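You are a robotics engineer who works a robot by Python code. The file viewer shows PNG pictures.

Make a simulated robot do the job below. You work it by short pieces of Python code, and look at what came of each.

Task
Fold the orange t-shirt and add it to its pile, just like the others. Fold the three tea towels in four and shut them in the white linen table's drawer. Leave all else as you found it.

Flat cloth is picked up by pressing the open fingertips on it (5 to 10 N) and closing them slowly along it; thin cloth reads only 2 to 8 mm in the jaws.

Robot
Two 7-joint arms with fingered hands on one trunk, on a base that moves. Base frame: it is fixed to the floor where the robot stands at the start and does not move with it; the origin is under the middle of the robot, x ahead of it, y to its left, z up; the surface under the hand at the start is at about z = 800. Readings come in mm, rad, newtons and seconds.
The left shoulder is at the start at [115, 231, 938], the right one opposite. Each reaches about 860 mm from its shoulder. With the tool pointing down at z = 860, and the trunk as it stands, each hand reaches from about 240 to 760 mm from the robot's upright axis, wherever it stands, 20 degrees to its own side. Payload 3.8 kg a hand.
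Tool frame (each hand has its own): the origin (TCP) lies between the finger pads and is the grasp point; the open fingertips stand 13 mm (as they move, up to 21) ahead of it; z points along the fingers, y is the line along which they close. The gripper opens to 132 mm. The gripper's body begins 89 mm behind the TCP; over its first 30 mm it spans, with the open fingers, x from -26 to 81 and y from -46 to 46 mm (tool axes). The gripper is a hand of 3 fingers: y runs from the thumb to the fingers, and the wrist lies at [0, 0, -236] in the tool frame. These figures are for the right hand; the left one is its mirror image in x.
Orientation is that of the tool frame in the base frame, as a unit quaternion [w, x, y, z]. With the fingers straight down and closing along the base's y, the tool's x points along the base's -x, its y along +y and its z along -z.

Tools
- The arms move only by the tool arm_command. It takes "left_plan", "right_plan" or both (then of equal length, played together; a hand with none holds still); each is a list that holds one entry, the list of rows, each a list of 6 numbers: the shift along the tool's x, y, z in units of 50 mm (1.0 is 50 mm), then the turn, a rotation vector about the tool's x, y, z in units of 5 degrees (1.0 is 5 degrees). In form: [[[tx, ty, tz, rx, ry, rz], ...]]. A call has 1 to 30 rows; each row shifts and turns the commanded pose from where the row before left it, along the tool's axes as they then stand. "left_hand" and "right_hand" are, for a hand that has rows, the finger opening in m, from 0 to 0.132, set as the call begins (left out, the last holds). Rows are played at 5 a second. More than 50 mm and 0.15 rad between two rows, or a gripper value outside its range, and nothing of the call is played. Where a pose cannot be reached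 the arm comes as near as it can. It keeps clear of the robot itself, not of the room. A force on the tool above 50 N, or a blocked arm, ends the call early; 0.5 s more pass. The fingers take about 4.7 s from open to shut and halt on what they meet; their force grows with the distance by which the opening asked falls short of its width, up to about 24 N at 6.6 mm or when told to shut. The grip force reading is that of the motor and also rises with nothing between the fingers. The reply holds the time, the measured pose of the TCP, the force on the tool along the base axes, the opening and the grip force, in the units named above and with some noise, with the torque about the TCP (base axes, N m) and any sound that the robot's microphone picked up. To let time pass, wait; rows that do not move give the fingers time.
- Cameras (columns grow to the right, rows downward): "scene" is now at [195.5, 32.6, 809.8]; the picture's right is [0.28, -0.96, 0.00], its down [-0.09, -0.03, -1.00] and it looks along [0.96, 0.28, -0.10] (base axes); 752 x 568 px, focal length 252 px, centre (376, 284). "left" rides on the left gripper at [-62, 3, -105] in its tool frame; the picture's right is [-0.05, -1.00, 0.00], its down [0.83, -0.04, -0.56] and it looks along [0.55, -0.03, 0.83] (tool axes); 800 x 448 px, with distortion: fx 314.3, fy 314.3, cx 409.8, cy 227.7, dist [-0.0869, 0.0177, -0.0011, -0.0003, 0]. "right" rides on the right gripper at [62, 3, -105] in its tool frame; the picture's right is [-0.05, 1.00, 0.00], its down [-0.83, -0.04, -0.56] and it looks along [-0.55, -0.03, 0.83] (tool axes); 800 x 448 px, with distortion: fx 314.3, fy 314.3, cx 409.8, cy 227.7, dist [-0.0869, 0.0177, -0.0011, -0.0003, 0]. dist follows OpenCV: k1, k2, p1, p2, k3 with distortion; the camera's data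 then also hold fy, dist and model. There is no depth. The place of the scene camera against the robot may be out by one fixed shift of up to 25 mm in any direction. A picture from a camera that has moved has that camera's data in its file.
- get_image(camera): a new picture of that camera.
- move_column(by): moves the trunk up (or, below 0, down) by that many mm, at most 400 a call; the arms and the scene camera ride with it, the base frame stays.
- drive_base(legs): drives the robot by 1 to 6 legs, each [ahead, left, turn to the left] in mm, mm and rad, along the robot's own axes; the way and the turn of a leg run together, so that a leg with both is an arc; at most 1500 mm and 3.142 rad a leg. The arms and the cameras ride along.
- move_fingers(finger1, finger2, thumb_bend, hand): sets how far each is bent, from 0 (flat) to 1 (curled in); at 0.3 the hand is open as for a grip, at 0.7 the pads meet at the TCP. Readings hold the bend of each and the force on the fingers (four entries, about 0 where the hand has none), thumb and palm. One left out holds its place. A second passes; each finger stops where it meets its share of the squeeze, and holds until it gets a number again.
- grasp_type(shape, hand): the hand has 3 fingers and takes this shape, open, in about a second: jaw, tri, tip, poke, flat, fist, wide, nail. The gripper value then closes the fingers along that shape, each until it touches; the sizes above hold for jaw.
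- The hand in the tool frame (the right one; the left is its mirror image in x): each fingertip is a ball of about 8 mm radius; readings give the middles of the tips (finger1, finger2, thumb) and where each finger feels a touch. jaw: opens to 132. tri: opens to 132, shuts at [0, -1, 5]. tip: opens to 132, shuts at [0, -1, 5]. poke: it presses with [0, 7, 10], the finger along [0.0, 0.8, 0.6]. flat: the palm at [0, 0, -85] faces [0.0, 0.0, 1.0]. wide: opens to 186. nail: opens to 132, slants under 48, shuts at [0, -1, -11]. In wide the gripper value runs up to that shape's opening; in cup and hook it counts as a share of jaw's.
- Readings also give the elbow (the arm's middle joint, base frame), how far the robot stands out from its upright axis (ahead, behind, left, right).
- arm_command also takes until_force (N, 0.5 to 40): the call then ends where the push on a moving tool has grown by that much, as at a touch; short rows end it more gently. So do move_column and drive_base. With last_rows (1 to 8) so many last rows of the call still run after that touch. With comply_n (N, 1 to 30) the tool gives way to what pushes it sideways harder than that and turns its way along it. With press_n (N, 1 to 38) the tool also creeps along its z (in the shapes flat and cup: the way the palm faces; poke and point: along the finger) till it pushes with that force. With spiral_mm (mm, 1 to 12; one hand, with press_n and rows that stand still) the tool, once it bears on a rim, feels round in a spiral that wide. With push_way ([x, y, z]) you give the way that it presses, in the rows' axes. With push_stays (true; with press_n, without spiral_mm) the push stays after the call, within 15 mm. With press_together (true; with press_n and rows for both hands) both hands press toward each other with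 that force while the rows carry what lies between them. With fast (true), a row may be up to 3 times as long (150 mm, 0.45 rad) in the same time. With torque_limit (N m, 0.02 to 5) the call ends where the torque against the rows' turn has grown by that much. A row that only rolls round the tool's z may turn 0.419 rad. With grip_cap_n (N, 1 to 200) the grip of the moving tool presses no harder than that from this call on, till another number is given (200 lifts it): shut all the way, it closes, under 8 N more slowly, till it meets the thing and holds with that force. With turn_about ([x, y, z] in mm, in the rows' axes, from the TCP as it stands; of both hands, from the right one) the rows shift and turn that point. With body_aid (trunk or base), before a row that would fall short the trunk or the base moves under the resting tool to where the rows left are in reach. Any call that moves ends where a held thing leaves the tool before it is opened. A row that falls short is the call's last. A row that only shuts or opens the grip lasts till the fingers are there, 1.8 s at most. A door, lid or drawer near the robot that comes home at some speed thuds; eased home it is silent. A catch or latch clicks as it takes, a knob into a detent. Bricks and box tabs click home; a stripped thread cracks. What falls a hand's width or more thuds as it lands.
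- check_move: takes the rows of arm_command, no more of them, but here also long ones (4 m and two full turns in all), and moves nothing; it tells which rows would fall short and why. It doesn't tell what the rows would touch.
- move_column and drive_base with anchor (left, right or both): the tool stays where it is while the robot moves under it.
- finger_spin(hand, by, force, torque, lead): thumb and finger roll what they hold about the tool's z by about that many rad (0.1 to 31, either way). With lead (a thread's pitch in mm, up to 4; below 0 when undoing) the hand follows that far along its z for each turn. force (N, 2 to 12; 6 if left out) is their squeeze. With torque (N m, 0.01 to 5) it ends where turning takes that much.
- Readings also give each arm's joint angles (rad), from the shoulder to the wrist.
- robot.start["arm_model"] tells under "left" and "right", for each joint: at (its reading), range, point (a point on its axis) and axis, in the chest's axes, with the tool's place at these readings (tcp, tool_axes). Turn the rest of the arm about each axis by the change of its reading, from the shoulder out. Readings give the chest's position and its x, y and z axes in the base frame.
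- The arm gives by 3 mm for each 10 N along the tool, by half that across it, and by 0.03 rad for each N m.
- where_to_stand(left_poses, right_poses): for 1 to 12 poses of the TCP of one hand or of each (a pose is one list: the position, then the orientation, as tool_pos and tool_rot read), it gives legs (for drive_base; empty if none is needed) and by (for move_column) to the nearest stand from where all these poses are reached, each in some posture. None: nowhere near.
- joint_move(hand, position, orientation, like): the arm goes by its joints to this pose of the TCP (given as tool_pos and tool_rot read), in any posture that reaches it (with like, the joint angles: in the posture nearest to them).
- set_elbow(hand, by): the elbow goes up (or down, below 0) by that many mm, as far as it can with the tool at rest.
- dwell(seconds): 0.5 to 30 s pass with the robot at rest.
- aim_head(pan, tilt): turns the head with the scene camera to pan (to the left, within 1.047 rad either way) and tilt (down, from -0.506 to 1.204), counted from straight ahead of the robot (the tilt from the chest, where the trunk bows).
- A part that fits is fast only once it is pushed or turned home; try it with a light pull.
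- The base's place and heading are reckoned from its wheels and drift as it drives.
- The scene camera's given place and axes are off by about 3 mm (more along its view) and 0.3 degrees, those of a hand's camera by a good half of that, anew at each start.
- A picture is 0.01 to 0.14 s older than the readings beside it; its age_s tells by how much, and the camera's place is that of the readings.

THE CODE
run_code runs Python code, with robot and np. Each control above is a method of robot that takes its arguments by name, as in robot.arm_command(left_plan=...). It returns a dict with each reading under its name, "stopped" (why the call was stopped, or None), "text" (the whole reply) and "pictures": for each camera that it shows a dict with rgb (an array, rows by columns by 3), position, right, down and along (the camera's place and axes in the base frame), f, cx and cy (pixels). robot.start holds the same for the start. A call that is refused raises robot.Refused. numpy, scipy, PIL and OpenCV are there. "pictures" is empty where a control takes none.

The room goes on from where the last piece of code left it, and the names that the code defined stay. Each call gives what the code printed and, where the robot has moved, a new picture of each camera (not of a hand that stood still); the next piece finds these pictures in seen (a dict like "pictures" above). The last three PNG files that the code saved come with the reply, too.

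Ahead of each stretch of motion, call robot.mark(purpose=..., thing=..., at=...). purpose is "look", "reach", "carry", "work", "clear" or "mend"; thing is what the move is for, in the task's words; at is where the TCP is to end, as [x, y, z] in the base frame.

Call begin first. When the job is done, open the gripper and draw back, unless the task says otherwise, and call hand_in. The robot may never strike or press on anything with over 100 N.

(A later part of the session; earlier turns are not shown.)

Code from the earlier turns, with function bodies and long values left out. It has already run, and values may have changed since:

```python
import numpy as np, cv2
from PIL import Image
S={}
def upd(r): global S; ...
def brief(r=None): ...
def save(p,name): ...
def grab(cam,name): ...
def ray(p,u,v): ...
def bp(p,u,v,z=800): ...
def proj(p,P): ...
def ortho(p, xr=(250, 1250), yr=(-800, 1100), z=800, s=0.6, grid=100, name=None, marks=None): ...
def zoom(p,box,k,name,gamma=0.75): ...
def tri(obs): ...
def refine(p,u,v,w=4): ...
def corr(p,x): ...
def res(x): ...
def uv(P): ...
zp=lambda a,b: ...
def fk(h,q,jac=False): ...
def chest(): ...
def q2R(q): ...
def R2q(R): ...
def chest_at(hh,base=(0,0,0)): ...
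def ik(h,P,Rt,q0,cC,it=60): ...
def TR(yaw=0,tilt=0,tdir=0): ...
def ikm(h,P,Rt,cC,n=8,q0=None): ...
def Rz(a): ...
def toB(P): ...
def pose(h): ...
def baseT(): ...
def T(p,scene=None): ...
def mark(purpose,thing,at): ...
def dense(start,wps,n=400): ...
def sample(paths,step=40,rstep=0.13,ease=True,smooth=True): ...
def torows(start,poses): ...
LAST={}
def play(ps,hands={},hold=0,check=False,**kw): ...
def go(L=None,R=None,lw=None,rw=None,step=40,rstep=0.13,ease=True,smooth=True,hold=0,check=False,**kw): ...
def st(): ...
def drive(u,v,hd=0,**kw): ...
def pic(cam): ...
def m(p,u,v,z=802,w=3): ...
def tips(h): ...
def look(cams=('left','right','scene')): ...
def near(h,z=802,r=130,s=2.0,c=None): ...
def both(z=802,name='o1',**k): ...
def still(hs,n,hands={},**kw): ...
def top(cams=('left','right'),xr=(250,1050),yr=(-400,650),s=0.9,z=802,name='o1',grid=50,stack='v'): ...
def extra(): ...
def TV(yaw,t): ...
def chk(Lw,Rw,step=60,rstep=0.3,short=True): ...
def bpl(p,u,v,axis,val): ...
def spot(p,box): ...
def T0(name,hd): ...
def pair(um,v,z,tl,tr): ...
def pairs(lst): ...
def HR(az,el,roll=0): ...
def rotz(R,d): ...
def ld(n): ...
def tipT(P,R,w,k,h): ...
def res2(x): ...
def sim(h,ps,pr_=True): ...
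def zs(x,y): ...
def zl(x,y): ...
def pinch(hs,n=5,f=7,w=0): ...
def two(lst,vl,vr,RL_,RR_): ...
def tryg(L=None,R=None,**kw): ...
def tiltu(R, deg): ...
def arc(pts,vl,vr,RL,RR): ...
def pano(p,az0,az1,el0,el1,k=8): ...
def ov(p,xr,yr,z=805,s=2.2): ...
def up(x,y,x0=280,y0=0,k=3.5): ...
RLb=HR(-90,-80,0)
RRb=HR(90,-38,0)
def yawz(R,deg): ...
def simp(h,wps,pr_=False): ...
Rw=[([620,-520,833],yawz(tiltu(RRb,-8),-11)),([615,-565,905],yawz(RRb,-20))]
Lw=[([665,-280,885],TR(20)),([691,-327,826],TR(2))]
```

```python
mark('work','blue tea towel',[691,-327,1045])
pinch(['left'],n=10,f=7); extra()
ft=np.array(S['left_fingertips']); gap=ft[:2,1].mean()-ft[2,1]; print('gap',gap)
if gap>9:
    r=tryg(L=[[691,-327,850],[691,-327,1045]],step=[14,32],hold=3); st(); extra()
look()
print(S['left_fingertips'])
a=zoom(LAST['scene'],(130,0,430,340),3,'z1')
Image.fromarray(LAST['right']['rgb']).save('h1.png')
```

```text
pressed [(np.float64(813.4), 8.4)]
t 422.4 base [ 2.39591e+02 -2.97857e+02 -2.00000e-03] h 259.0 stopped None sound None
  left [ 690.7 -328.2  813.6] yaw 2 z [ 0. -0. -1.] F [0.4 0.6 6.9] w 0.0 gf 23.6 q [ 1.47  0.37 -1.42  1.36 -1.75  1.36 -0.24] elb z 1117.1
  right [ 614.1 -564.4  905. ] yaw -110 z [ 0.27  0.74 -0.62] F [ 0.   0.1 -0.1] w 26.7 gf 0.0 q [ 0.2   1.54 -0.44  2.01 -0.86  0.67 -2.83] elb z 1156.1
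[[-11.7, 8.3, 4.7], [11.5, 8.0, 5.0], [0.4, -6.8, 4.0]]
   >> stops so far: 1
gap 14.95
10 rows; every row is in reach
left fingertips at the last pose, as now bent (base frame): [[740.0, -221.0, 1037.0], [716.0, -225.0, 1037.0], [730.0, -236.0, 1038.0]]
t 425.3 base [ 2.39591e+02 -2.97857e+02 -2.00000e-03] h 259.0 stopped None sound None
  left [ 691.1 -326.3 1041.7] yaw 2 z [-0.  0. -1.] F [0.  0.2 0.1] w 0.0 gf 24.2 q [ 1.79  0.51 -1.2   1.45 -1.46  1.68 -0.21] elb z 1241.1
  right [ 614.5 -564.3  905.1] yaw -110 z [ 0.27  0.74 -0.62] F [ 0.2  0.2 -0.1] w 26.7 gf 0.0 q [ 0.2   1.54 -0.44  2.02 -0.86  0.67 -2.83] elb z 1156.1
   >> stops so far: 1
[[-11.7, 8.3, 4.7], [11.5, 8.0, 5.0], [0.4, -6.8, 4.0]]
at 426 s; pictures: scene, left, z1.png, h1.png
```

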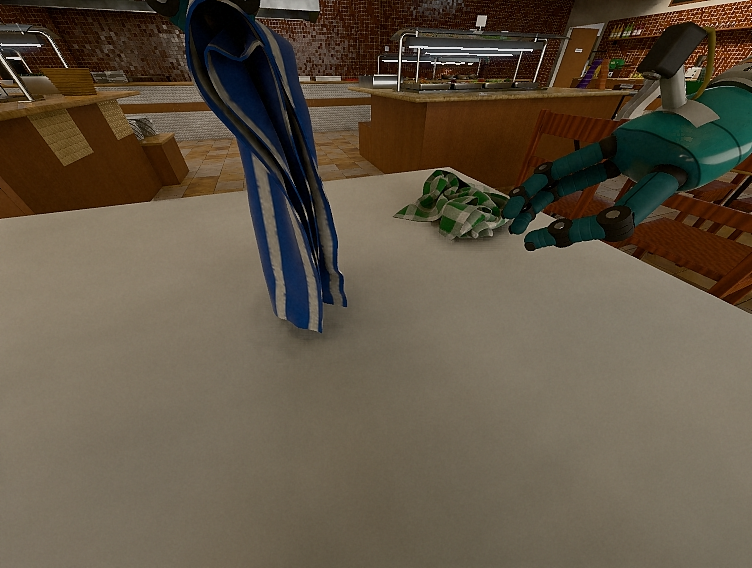

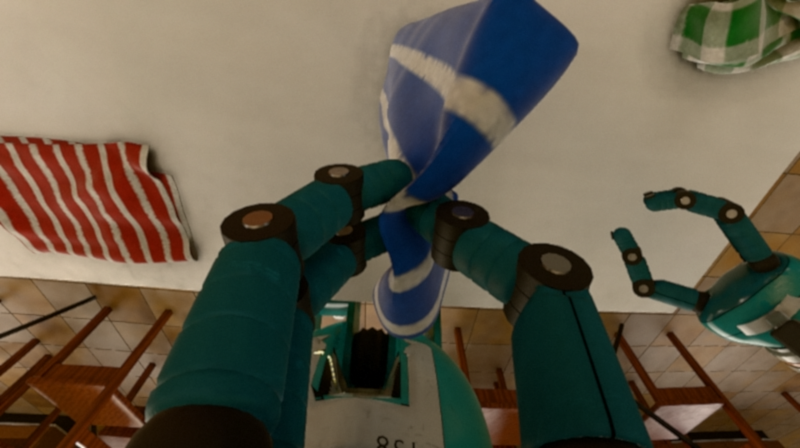

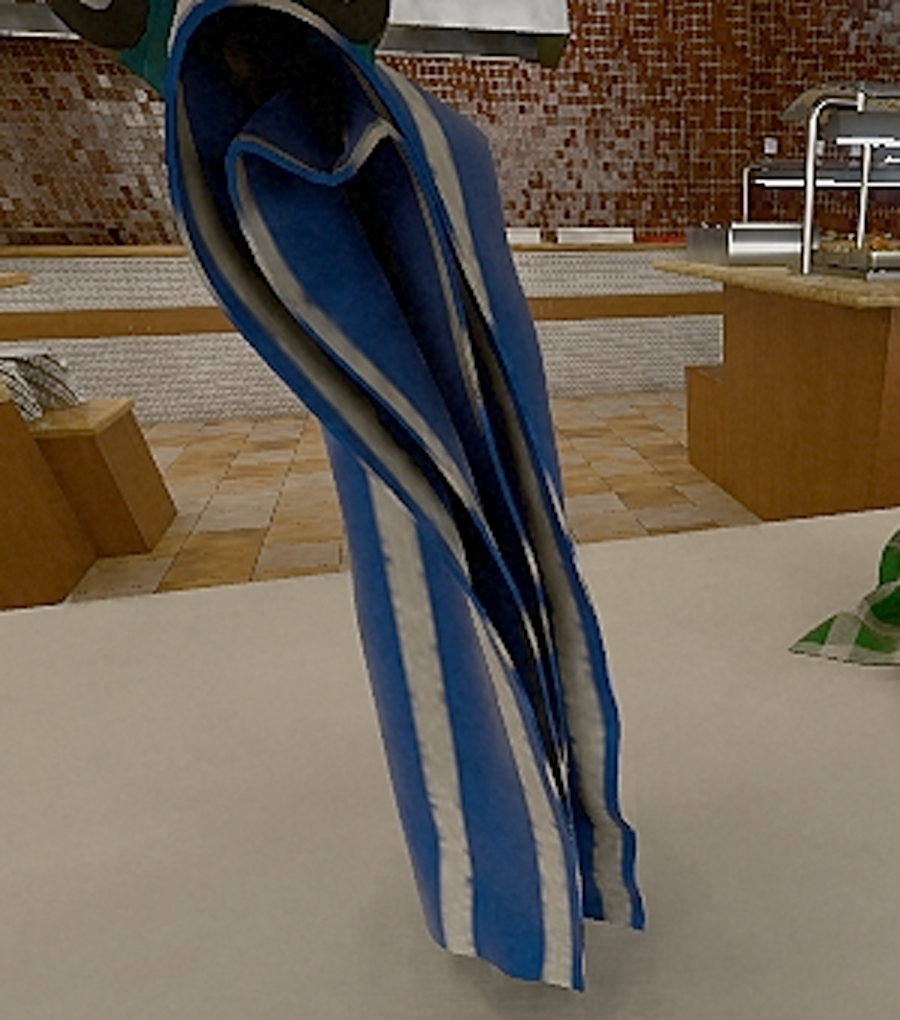

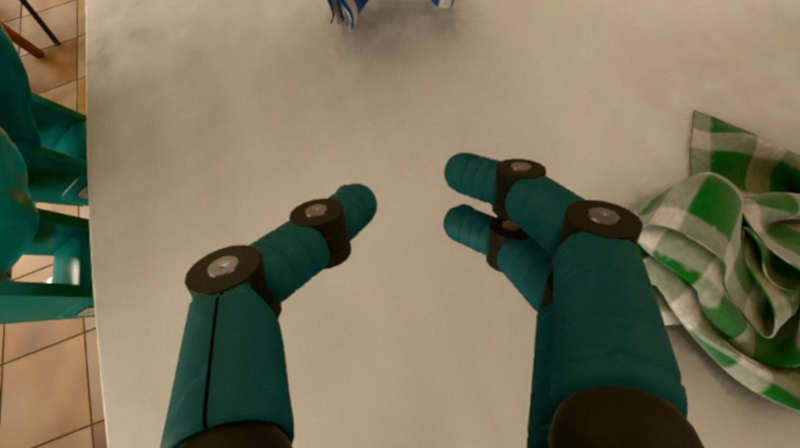

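```python
U=725
Lw=[([U,-125,1042],TR(0)),([U,-95,1026],TR(0)),([U,-38,1006],TR(0,4,-90)),([U,20,973],TR(0,10,-90)),([U,82,924],TR(0,20,-90)),([U,143,870],TR(0,30,-90)),([U,188,832],TR(0,38,-90))]
mark('work','blue tea towel',[U,188,832])
r=robot.aim_head(pan=0.3,tilt=0.7); upd(r)
r=tryg(L=Lw,step=[40,20,22,28,30,30,25],hold=1); st(); extra()
look()
top(('scene',),xr=(400,900),yr=(-200,350),s=2,z=808,name='o1')
```

```text
22 rows; left hand would fall short: row 22 (row 22: the arm is stretched; short by 4.0 mm and 0.017 rad; the last pose is in reach with the trunk moved by -100.0 mm; with body_aid the robot looks for a place from which the rows are in reach)
left fingertips at the last pose, as now bent (base frame): [[706.0, 288.0, 822.0], [683.0, 285.0, 822.0], [696.0, 276.0, 832.0]]
NOT RUN
t 427.4 base [ 2.39591e+02 -2.97857e+02 -2.00000e-03] h 259.0 stopped None sound None
  left [ 691.2 -326.3 1041.5] yaw 2 z [-0.  0. -1.] F [-0.1  0.   0. ] w 0.0 gf 24.0 q [ 1.79  0.51 -1.2   1.44 -1.46  1.68 -0.22] elb z 1241.1
  right [ 614.4 -564.4  904.9] yaw -110 z [ 0.27  0.74 -0.62] F [ 0.1  0.3 -0.2] w 26.7 gf 0.1 q [ 0.2   1.54 -0.44  2.01 -0.86  0.67 -2.83] elb z 1156.1
   >> stops so far: 1
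at 428 s; pictures: scene, o1.png
```

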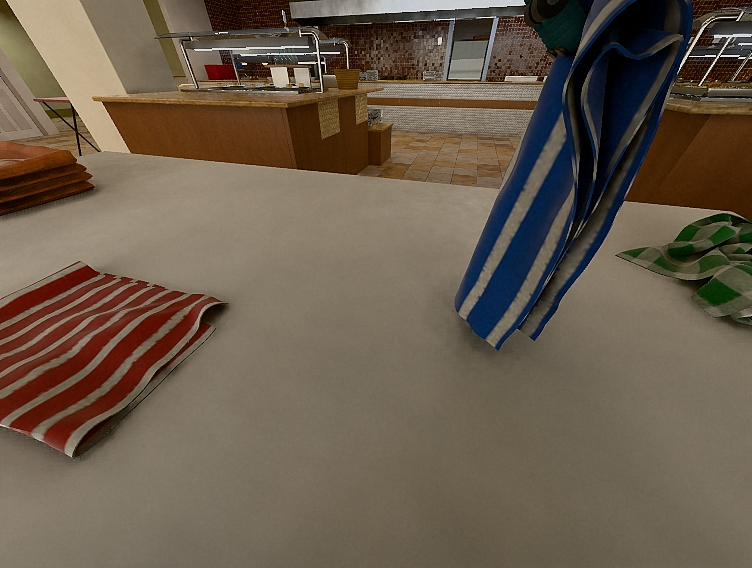

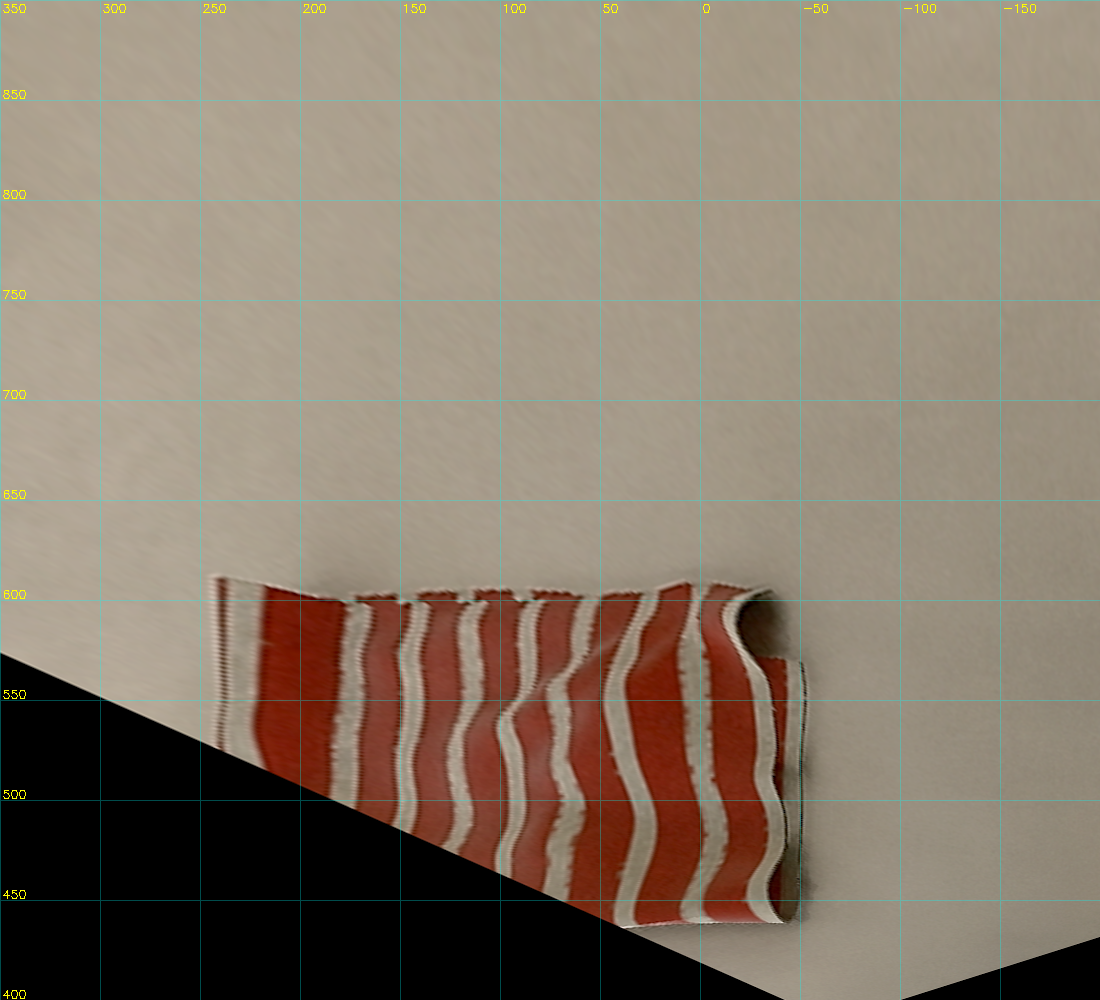

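```python
U=718; dv=-16
Lw=[([U,-125+dv,1042],TR(0)),([U,-95+dv,1026],TR(0)),([U,-38+dv,1006],TR(0,4,-90)),([U,20+dv,973],TR(0,10,-90)),([U,82+dv,924],TR(0,20,-90)),([U,143+dv,870],TR(0,30,-90)),([U,188+dv,832],TR(0,36,-90))]
mark('work','blue tea towel',[U,188+dv,832])
r=tryg(L=Lw,step=[40,20,22,28,30,30,25],hold=1); st(); extra()
look()
top(('scene',),xr=(400,900),yr=(-200,350),s=2,z=808,name='o1')
```

```text
21 rows; every row is in reach
left fingertips at the last pose, as now bent (base frame): [[701.0, 272.0, 822.0], [678.0, 269.0, 822.0], [691.0, 259.0, 831.0]]
t 432.3 base [ 2.39591e+02 -2.97857e+02 -2.00000e-03] h 259.0 stopped None sound None
  left [719.7 170.8 830.6] yaw -0 z [ 0.   -0.59 -0.81] F [-0.1  0.   0.6] w 0.0 gf 24.2 q [ 0.97  1.14 -0.97  0.67 -0.98  1.52 -2.  ] elb z 1105.8
  right [ 614.3 -564.4  905.1] yaw -110 z [ 0.27  0.74 -0.62] F [-0.6  0.3 -0.5] w 26.7 gf 0.1 q [ 0.2   1.55 -0.44  2.02 -0.86  0.66 -2.83] elb z 1157.1
   >> stops so far: 1
at 432 s; pictures: scene, left, o1.png
```

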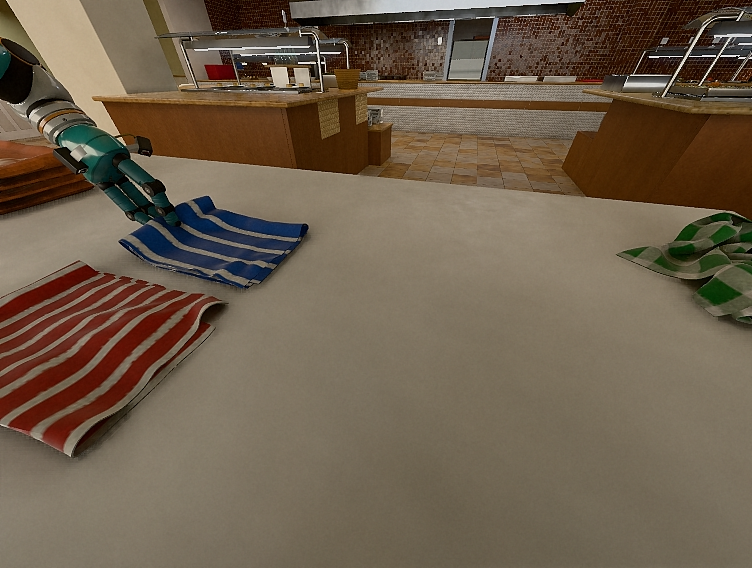

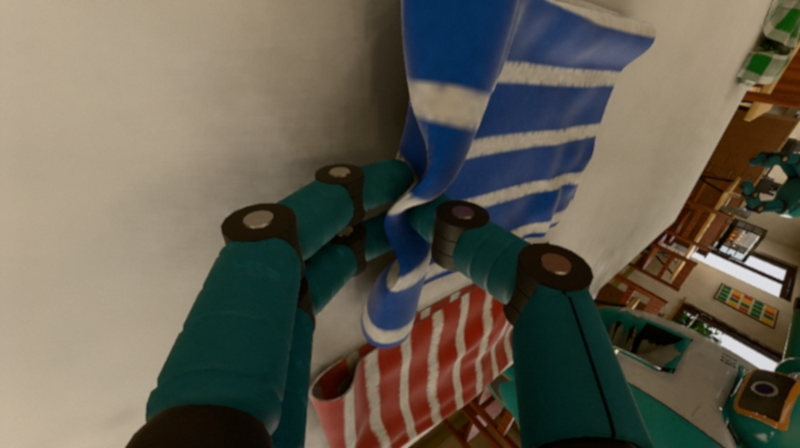

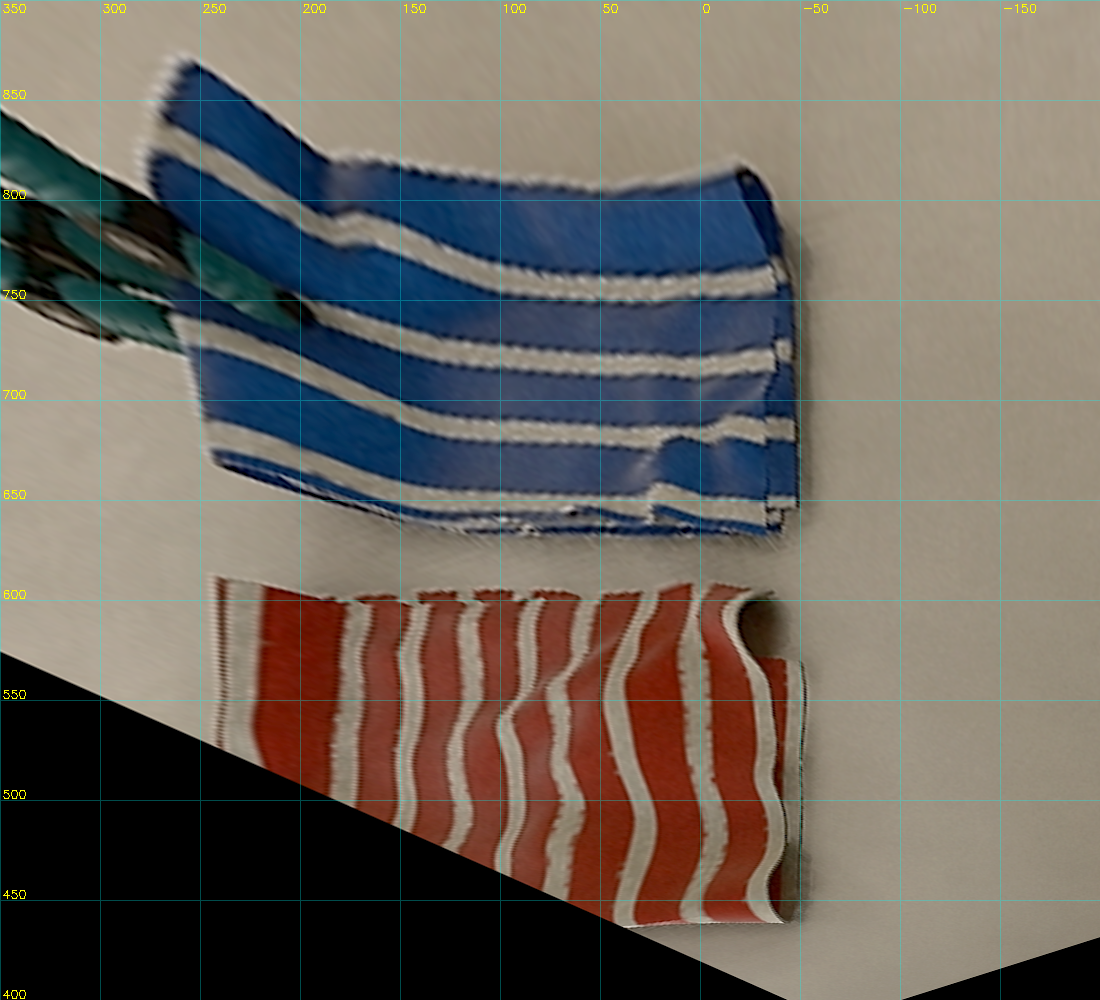

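```python
mark('clear','blue tea towel',[740,120,985])
go(L=[([U,174,836],TR(0,35,-90))],lw=36,hold=4)
Lw=[([U,197,856],TR(0,28,-90)),([U,205,895],TR(0,17,-90)),([735,150,960],TR(0,4,-90)),([740,120,985],TR(0))]
r=tryg(L=Lw,step=[14,25,40,40]); st(); extra()
look(['left','scene'])
top(('left','scene'),xr=(400,850),yr=(-150,350),s=1.6,z=810,name='o1',stack='h')
Image.fromarray(np.hstack([ov(p,(720,1060),(-820,-500),s=2.4,z=815) for p in (T(ld('408_right')),LAST['right'])])).save('z1.png')
```

```text
8 rows; every row is in reach
left fingertips at the last pose, as now bent (base frame): [[726.0, 246.0, 980.0], [702.0, 243.0, 980.0], [721.0, 191.0, 981.0]]
t 435.6 base [ 2.39605e+02 -2.97758e+02 -2.00000e-03] h 259.0 stopped None sound None
  left [740.2 120.  986.2] yaw 0 z [ 0.  0. -1.] F [-0.4  0.2  0.7] w 36.8 gf 0.0 q [ 1.35  1.36 -1.1   1.44 -1.49  1.59 -1.18] elb z 1215.9
  right [ 614.5 -564.2  905. ] yaw -110 z [ 0.27  0.74 -0.62] F [-0.5  0.4 -0.6] w 26.7 gf 0.0 q [ 0.2   1.55 -0.44  2.02 -0.86  0.66 -2.83] elb z 1156.0
   >> stops so far: 1
at 436 s; pictures: scene, left, o1.png, z1.png
```

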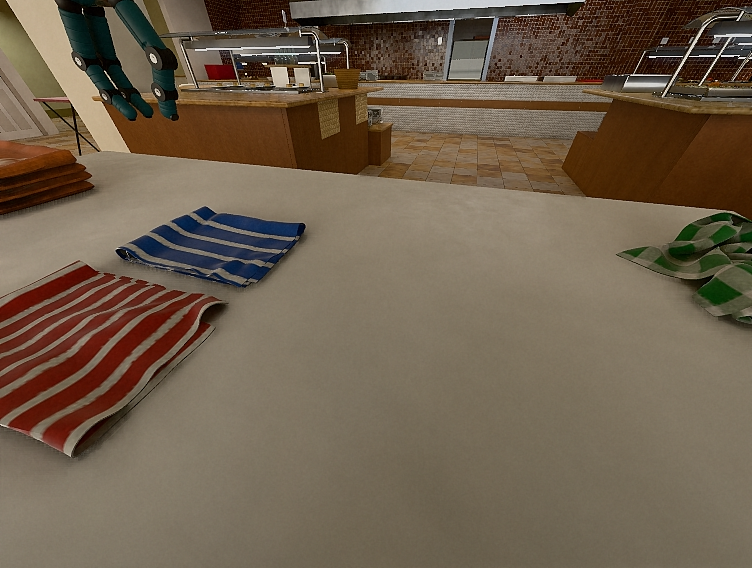

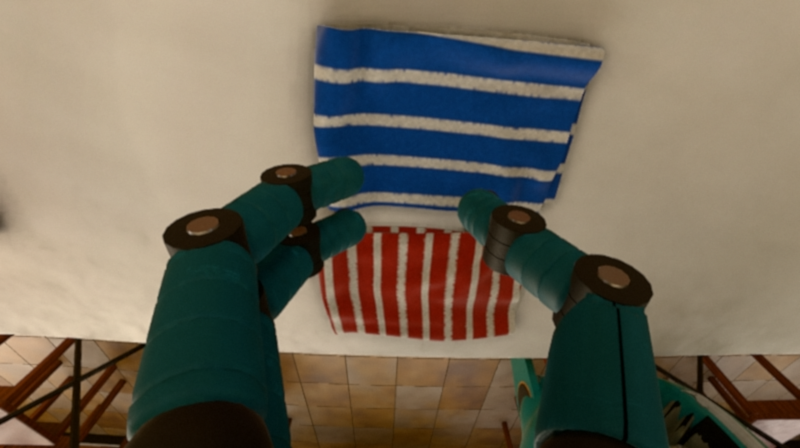

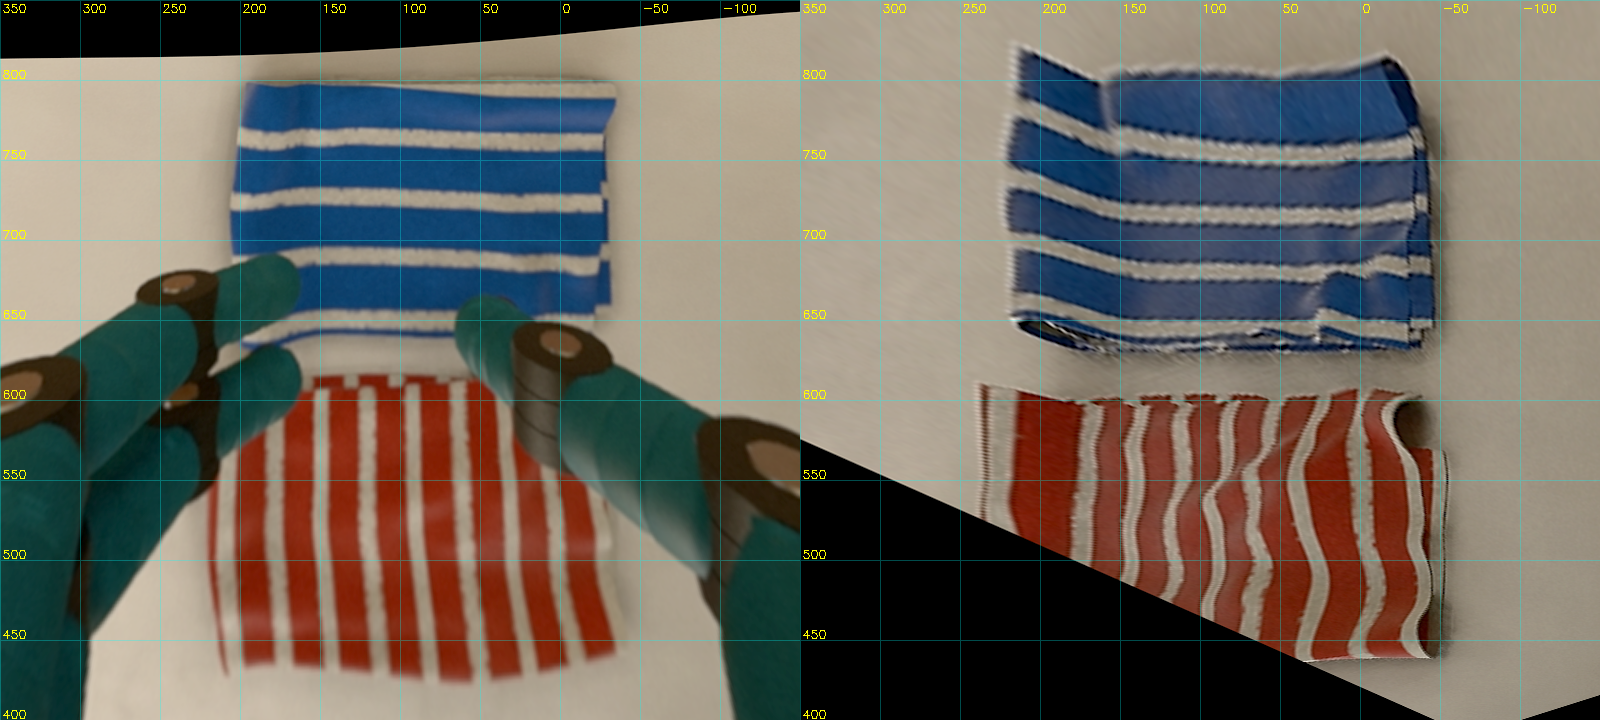

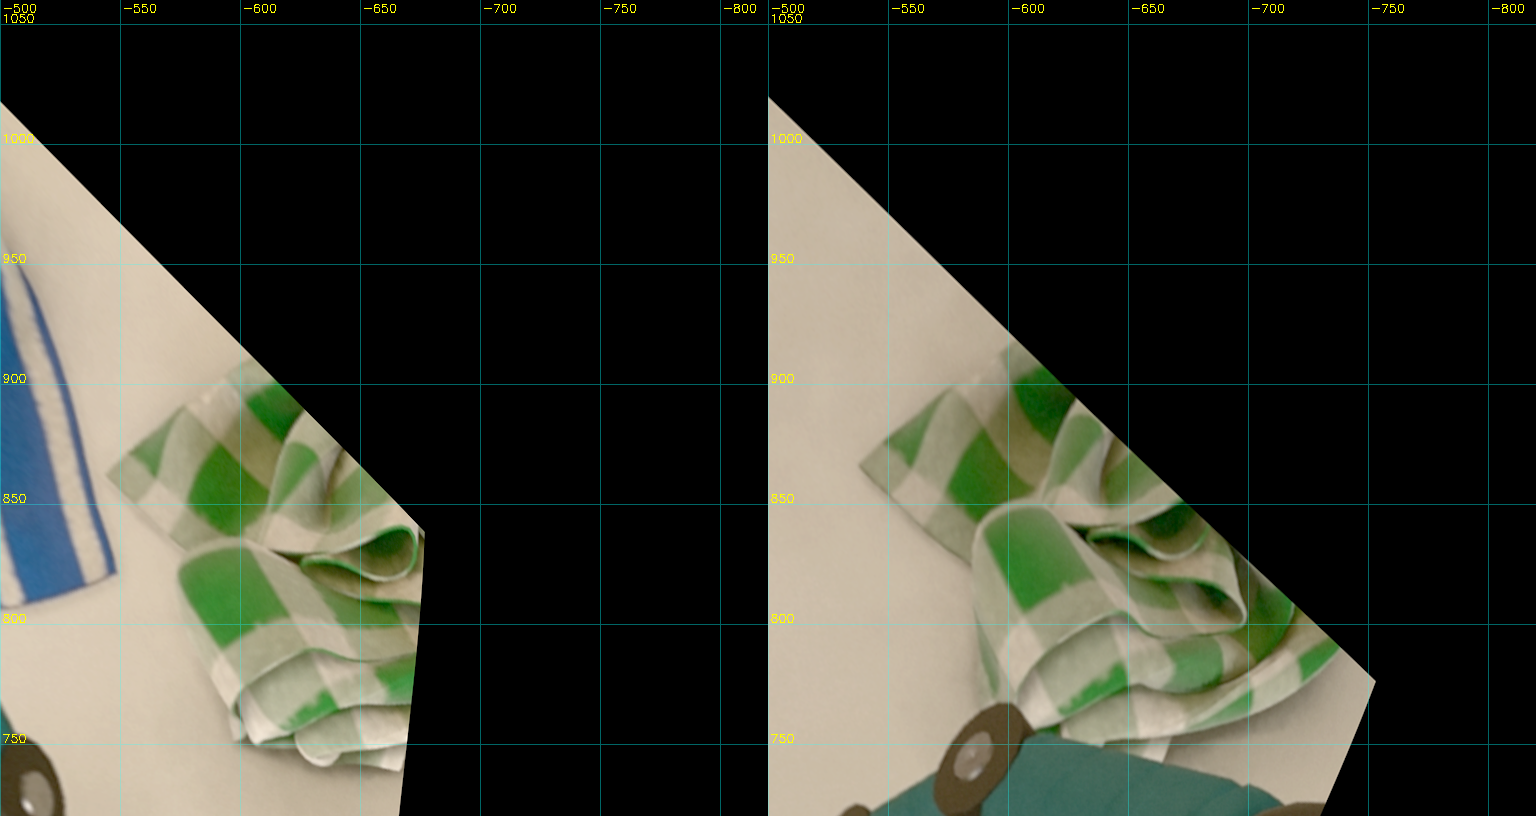

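```python
mark('reach','green tea towel',[880,-575,815])
r=robot.aim_head(pan=-0.3,tilt=0.6); upd(r)
Rw=[([760,-540,935],TR(232,22,70)),([872,-560,895],TR(214))]
r=tryg(R=Rw,rw=46,step=42); st(); extra()
look(['right','scene'])
Image.fromarray(np.hstack([ov(p,(780,1000),(-700,-500),s=3.5,z=803) for p in (LAST['right'],LAST['scene'])])).save('z1.png')
zoom(LAST['scene'],(380,130,540,250),7,'z2');
```

```text
10 rows; every row is in reach
right fingertips at the last pose, as now bent (base frame): [[962.0, -446.0, 890.0], [944.0, -462.0, 890.0], [925.0, -421.0, 891.0]]
t 440.1 base [ 2.39591e+02 -2.97857e+02 -2.00000e-03] h 259.0 stopped None sound None
  left [740.2 120.  985.7] yaw 0 z [ 0.  0. -1.] F [-0.4  0.3  0.5] w 36.8 gf 0.1 q [ 1.35  1.36 -1.1   1.44 -1.49  1.59 -1.18] elb z 1215.1
  right [ 872.1 -559.7  893.9] yaw -146 z [-0.    0.01 -1.  ] F [-0.1  0.  -0.3] w 45.8 gf 0.1 q [ 1.47  0.65 -1.13  0.66 -1.7   1.51 -1.87] elb z 1152.1
   >> stops so far: 1
at 440 s; pictures: scene, right, z1.png, z2.png
```

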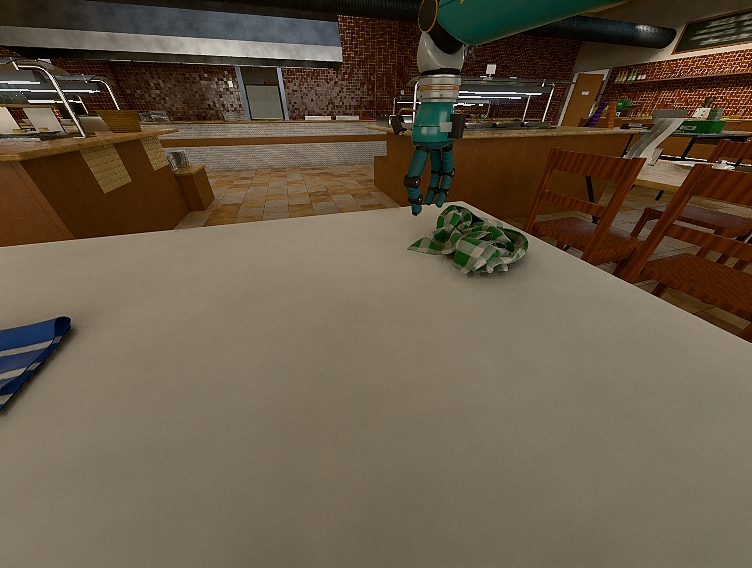

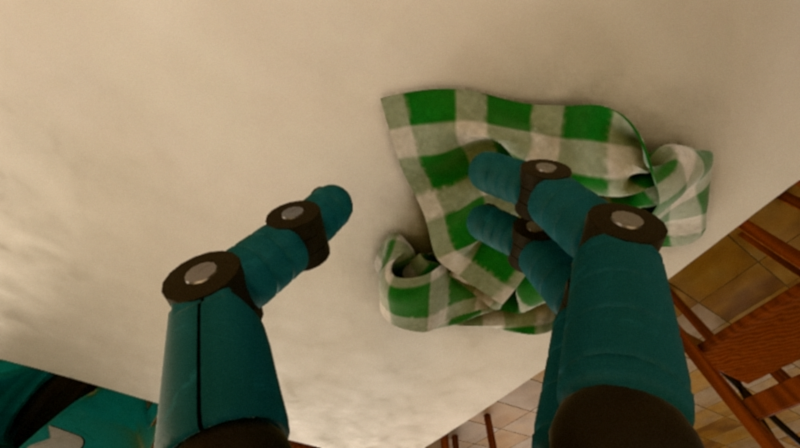

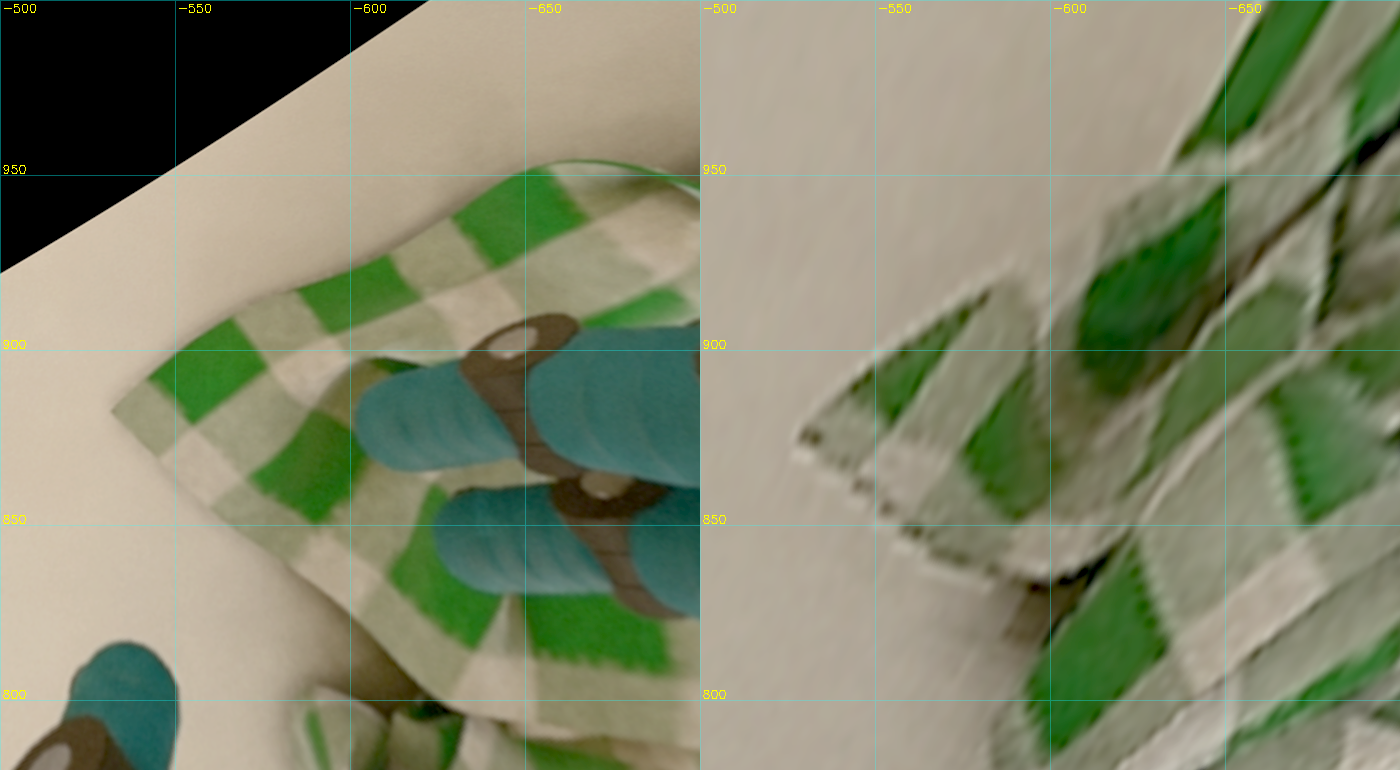

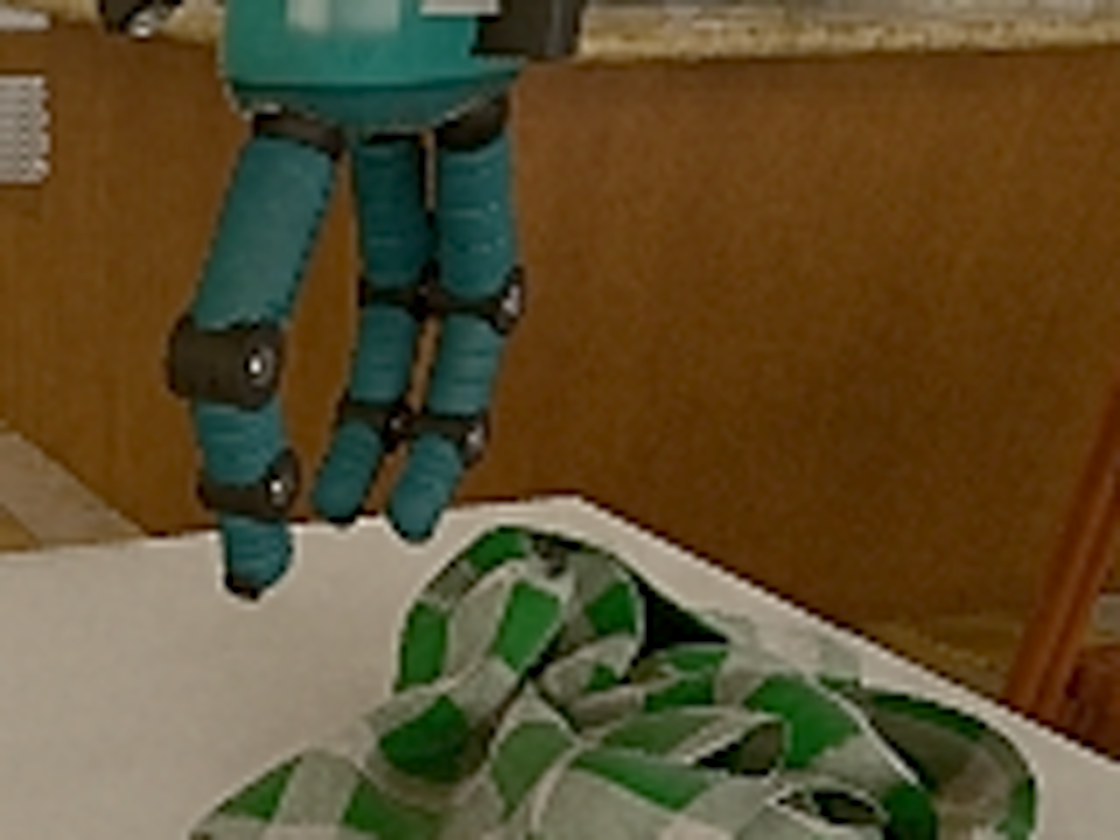

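```python
A=m(LAST['right'],381,98,w=0); print(A)
e1=np.array([np.cos(np.radians(-54)),np.sin(np.radians(-54))]); e2=np.array([e1[1],-e1[0]])
c=A+38*e1+19*e2; print(c)
RA=TR(216,6,20)
mark('reach','green tea towel',[c[0],c[1],813])
r=tryg(R=[([c[0]-2,c[1]+1,850],RA),([c[0],c[1],823],RA)],rw=45,step=[30,18]); st(); extra()
look(['right','scene']); print(tips('right'))
Image.fromarray(near('right',803)).save('o1.png')
```

```text
[ 883. -532.]
[ 889.96451669 -573.91056558]
5 rows; every row is in reach
right fingertips at the last pose, as now bent (base frame): [[990.0, -464.0, 821.0], [972.0, -481.0, 819.0], [937.0, -427.0, 819.0]]
t 442.1 base [ 2.39591e+02 -2.97857e+02 -2.00000e-03] h 259.0 stopped None sound None
  left [740.2 120.1 985.8] yaw 0 z [ 0.  0. -1.] F [-0.4  0.3  0.7] w 36.8 gf 0.0 q [ 1.35  1.36 -1.1   1.44 -1.49  1.59 -1.18] elb z 1215.1
  right [ 890.3 -575.5  823.9] yaw -144 z [ 0.1   0.03 -0.99] F [-0.1  0.4  0. ] w 45.5 gf 0.1 q [ 1.38  0.59 -1.13  0.54 -1.72  1.29 -2.  ] elb z 1115.9
   >> stops so far: 1
[[ 918.53807311 -593.49657403  821.0821294 ]
 [ 898.1651266  -606.43494755  818.75156272]
 [ 872.06305342 -549.10338032  819.76801478]]
at 442 s; pictures: scene, right, o1.png
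```

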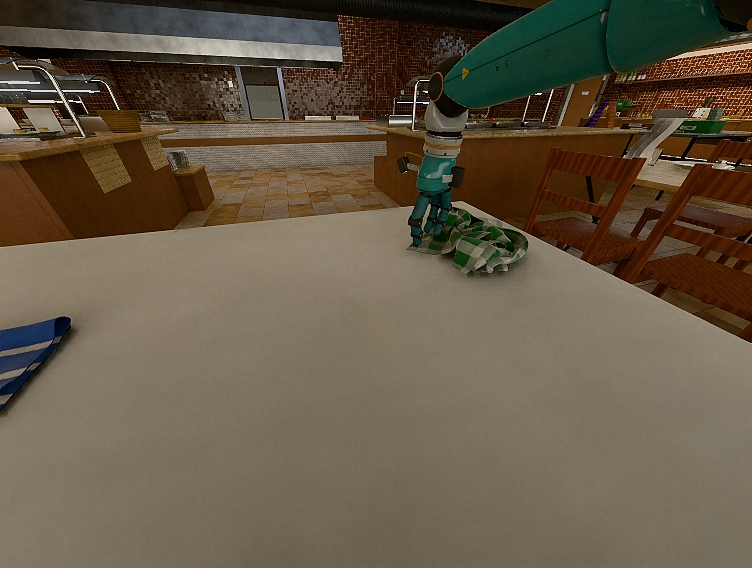

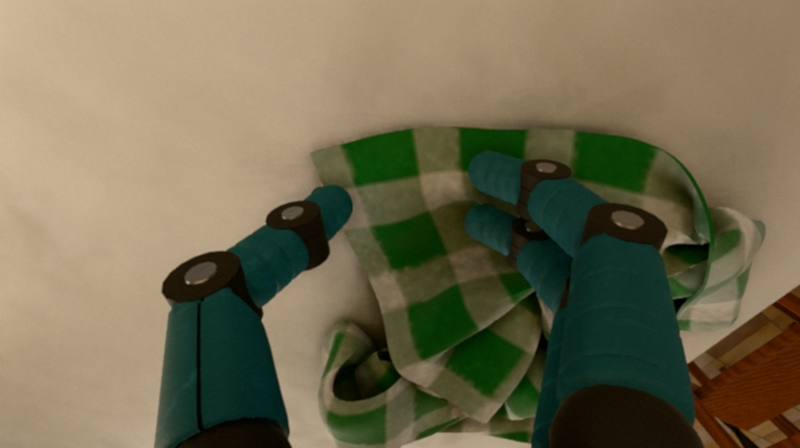

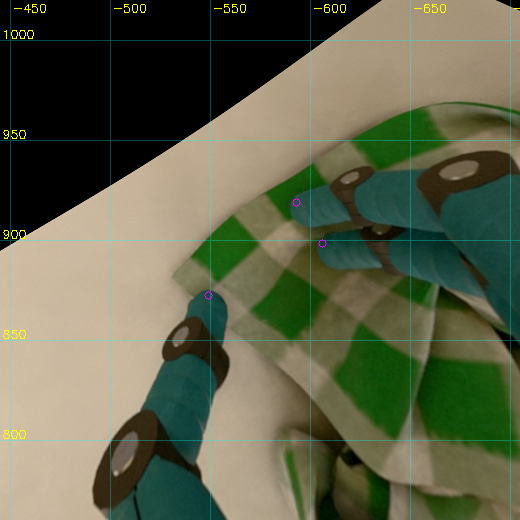

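```python
pinch(['right'],n=8,f=7); extra()
look(['right','scene'])
```

```text
pressed [(np.float64(813.2), 8.6)]
t 448.4 base [ 2.39591e+02 -2.97857e+02 -2.00000e-03] h 259.0 stopped None sound None
  left [739.8 120.3 985.7] yaw 0 z [ 0.  0. -1.] F [-0.2  0.3  0.7] w 36.8 gf 0.0 q [ 1.35  1.36 -1.1   1.44 -1.49  1.59 -1.18] elb z 1215.1
  right [ 892.1 -573.9  813.6] yaw -144 z [ 0.1   0.03 -0.99] F [-0.6  0.4  6.9] w 0.0 gf 23.9 q [ 1.38  0.54 -1.13  0.45 -1.71  1.27 -2.04] elb z 1112.0
[[12.0, 4.3, 5.9], [-11.9, 2.5, 5.6], [0.1, -9.5, 3.8]]
   >> stops so far: 1
at 448 s; pictures: scene, right
```

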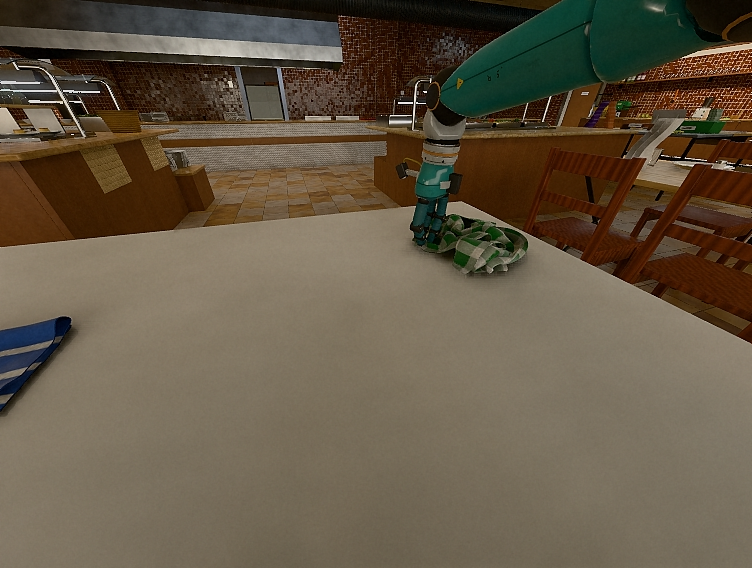

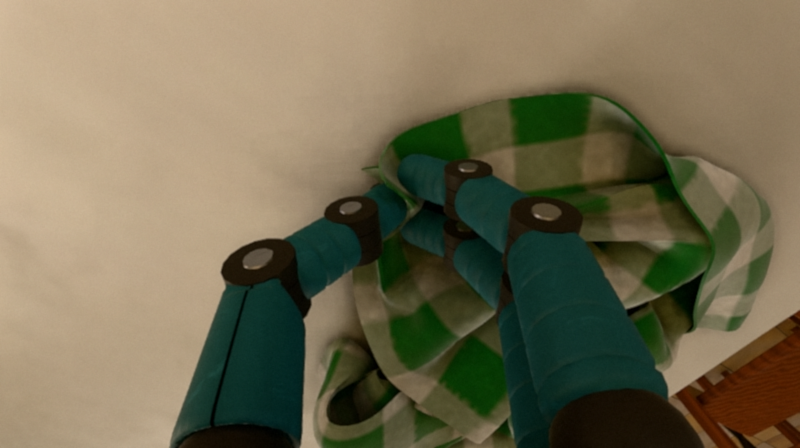

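```python
Rw=[([875,-560,900],HR(36,-84,0)),([820,-520,1100],HR(38,-58,0)),([755,-440,1290],HR(40,-32,0)),([720,-400,1410],HR(40,-15,0))]
Lw=[([738,100,995],TR(15)),([730,10,1010],HR(-120,-80,0)),([722,-90,1025],HR(-92,-45,0)),([715,-160,1035],HR(-85,-12,0))]
mark('carry','green tea towel',[720,-400,1410])
r=tryg(L=Lw,R=Rw,lw=60,step=[30,42,42,35],rstep=0.14,hold=2); st(); extra()
r=robot.aim_head(pan=-0.15,tilt=0.12); upd(r)
look(); print(S['right_fingertips'])
zoom(LAST['scene'],(230,0,560,480),2.5,'z1');
Image.fromarray(LAST['left']['rgb'][::-1,::-1]).resize((1600,896),Image.BICUBIC).save('z2.png')
```

```text
20 rows; every row is in reach
left fingertips at the last pose, as now bent (base frame): [[705.0, -70.0, 1023.0], [706.0, -75.0, 1046.0], [758.0, -60.0, 1034.0]]
right fingertips at the last pose, as now bent (base frame): [[776.0, -296.0, 1415.0], [770.0, -300.0, 1392.0], [763.0, -291.0, 1404.0]]
t 452.9 base [ 2.39591e+02 -2.97857e+02 -2.00000e-03] h 259.0 stopped None sound None
  left [ 714.5 -159.6 1035.6] yaw 95 z [ 0.09 -0.97 -0.21] F [-0.3  0.1  0.3] w 59.7 gf 0.0 q [ 0.84  1.19 -0.74  1.67 -0.49  0.91  0.12] elb z 1102.9
  right [ 719.6 -399.6 1405.2] yaw -140 z [ 0.74  0.62 -0.26] F [-0.8  0.2 -0.7] w 0.0 gf 23.5 q [ 1.65  1.28 -0.52  2.   -1.7   1.08 -0.95] elb z 1282.0
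   >> stops so far: 1
[[12.0, 4.3, 5.9], [-11.9, 2.5, 5.6], [-0.1, -8.3, 3.5]]
at 455 s; pictures: scene, right, left, z1.png, z2.png
```

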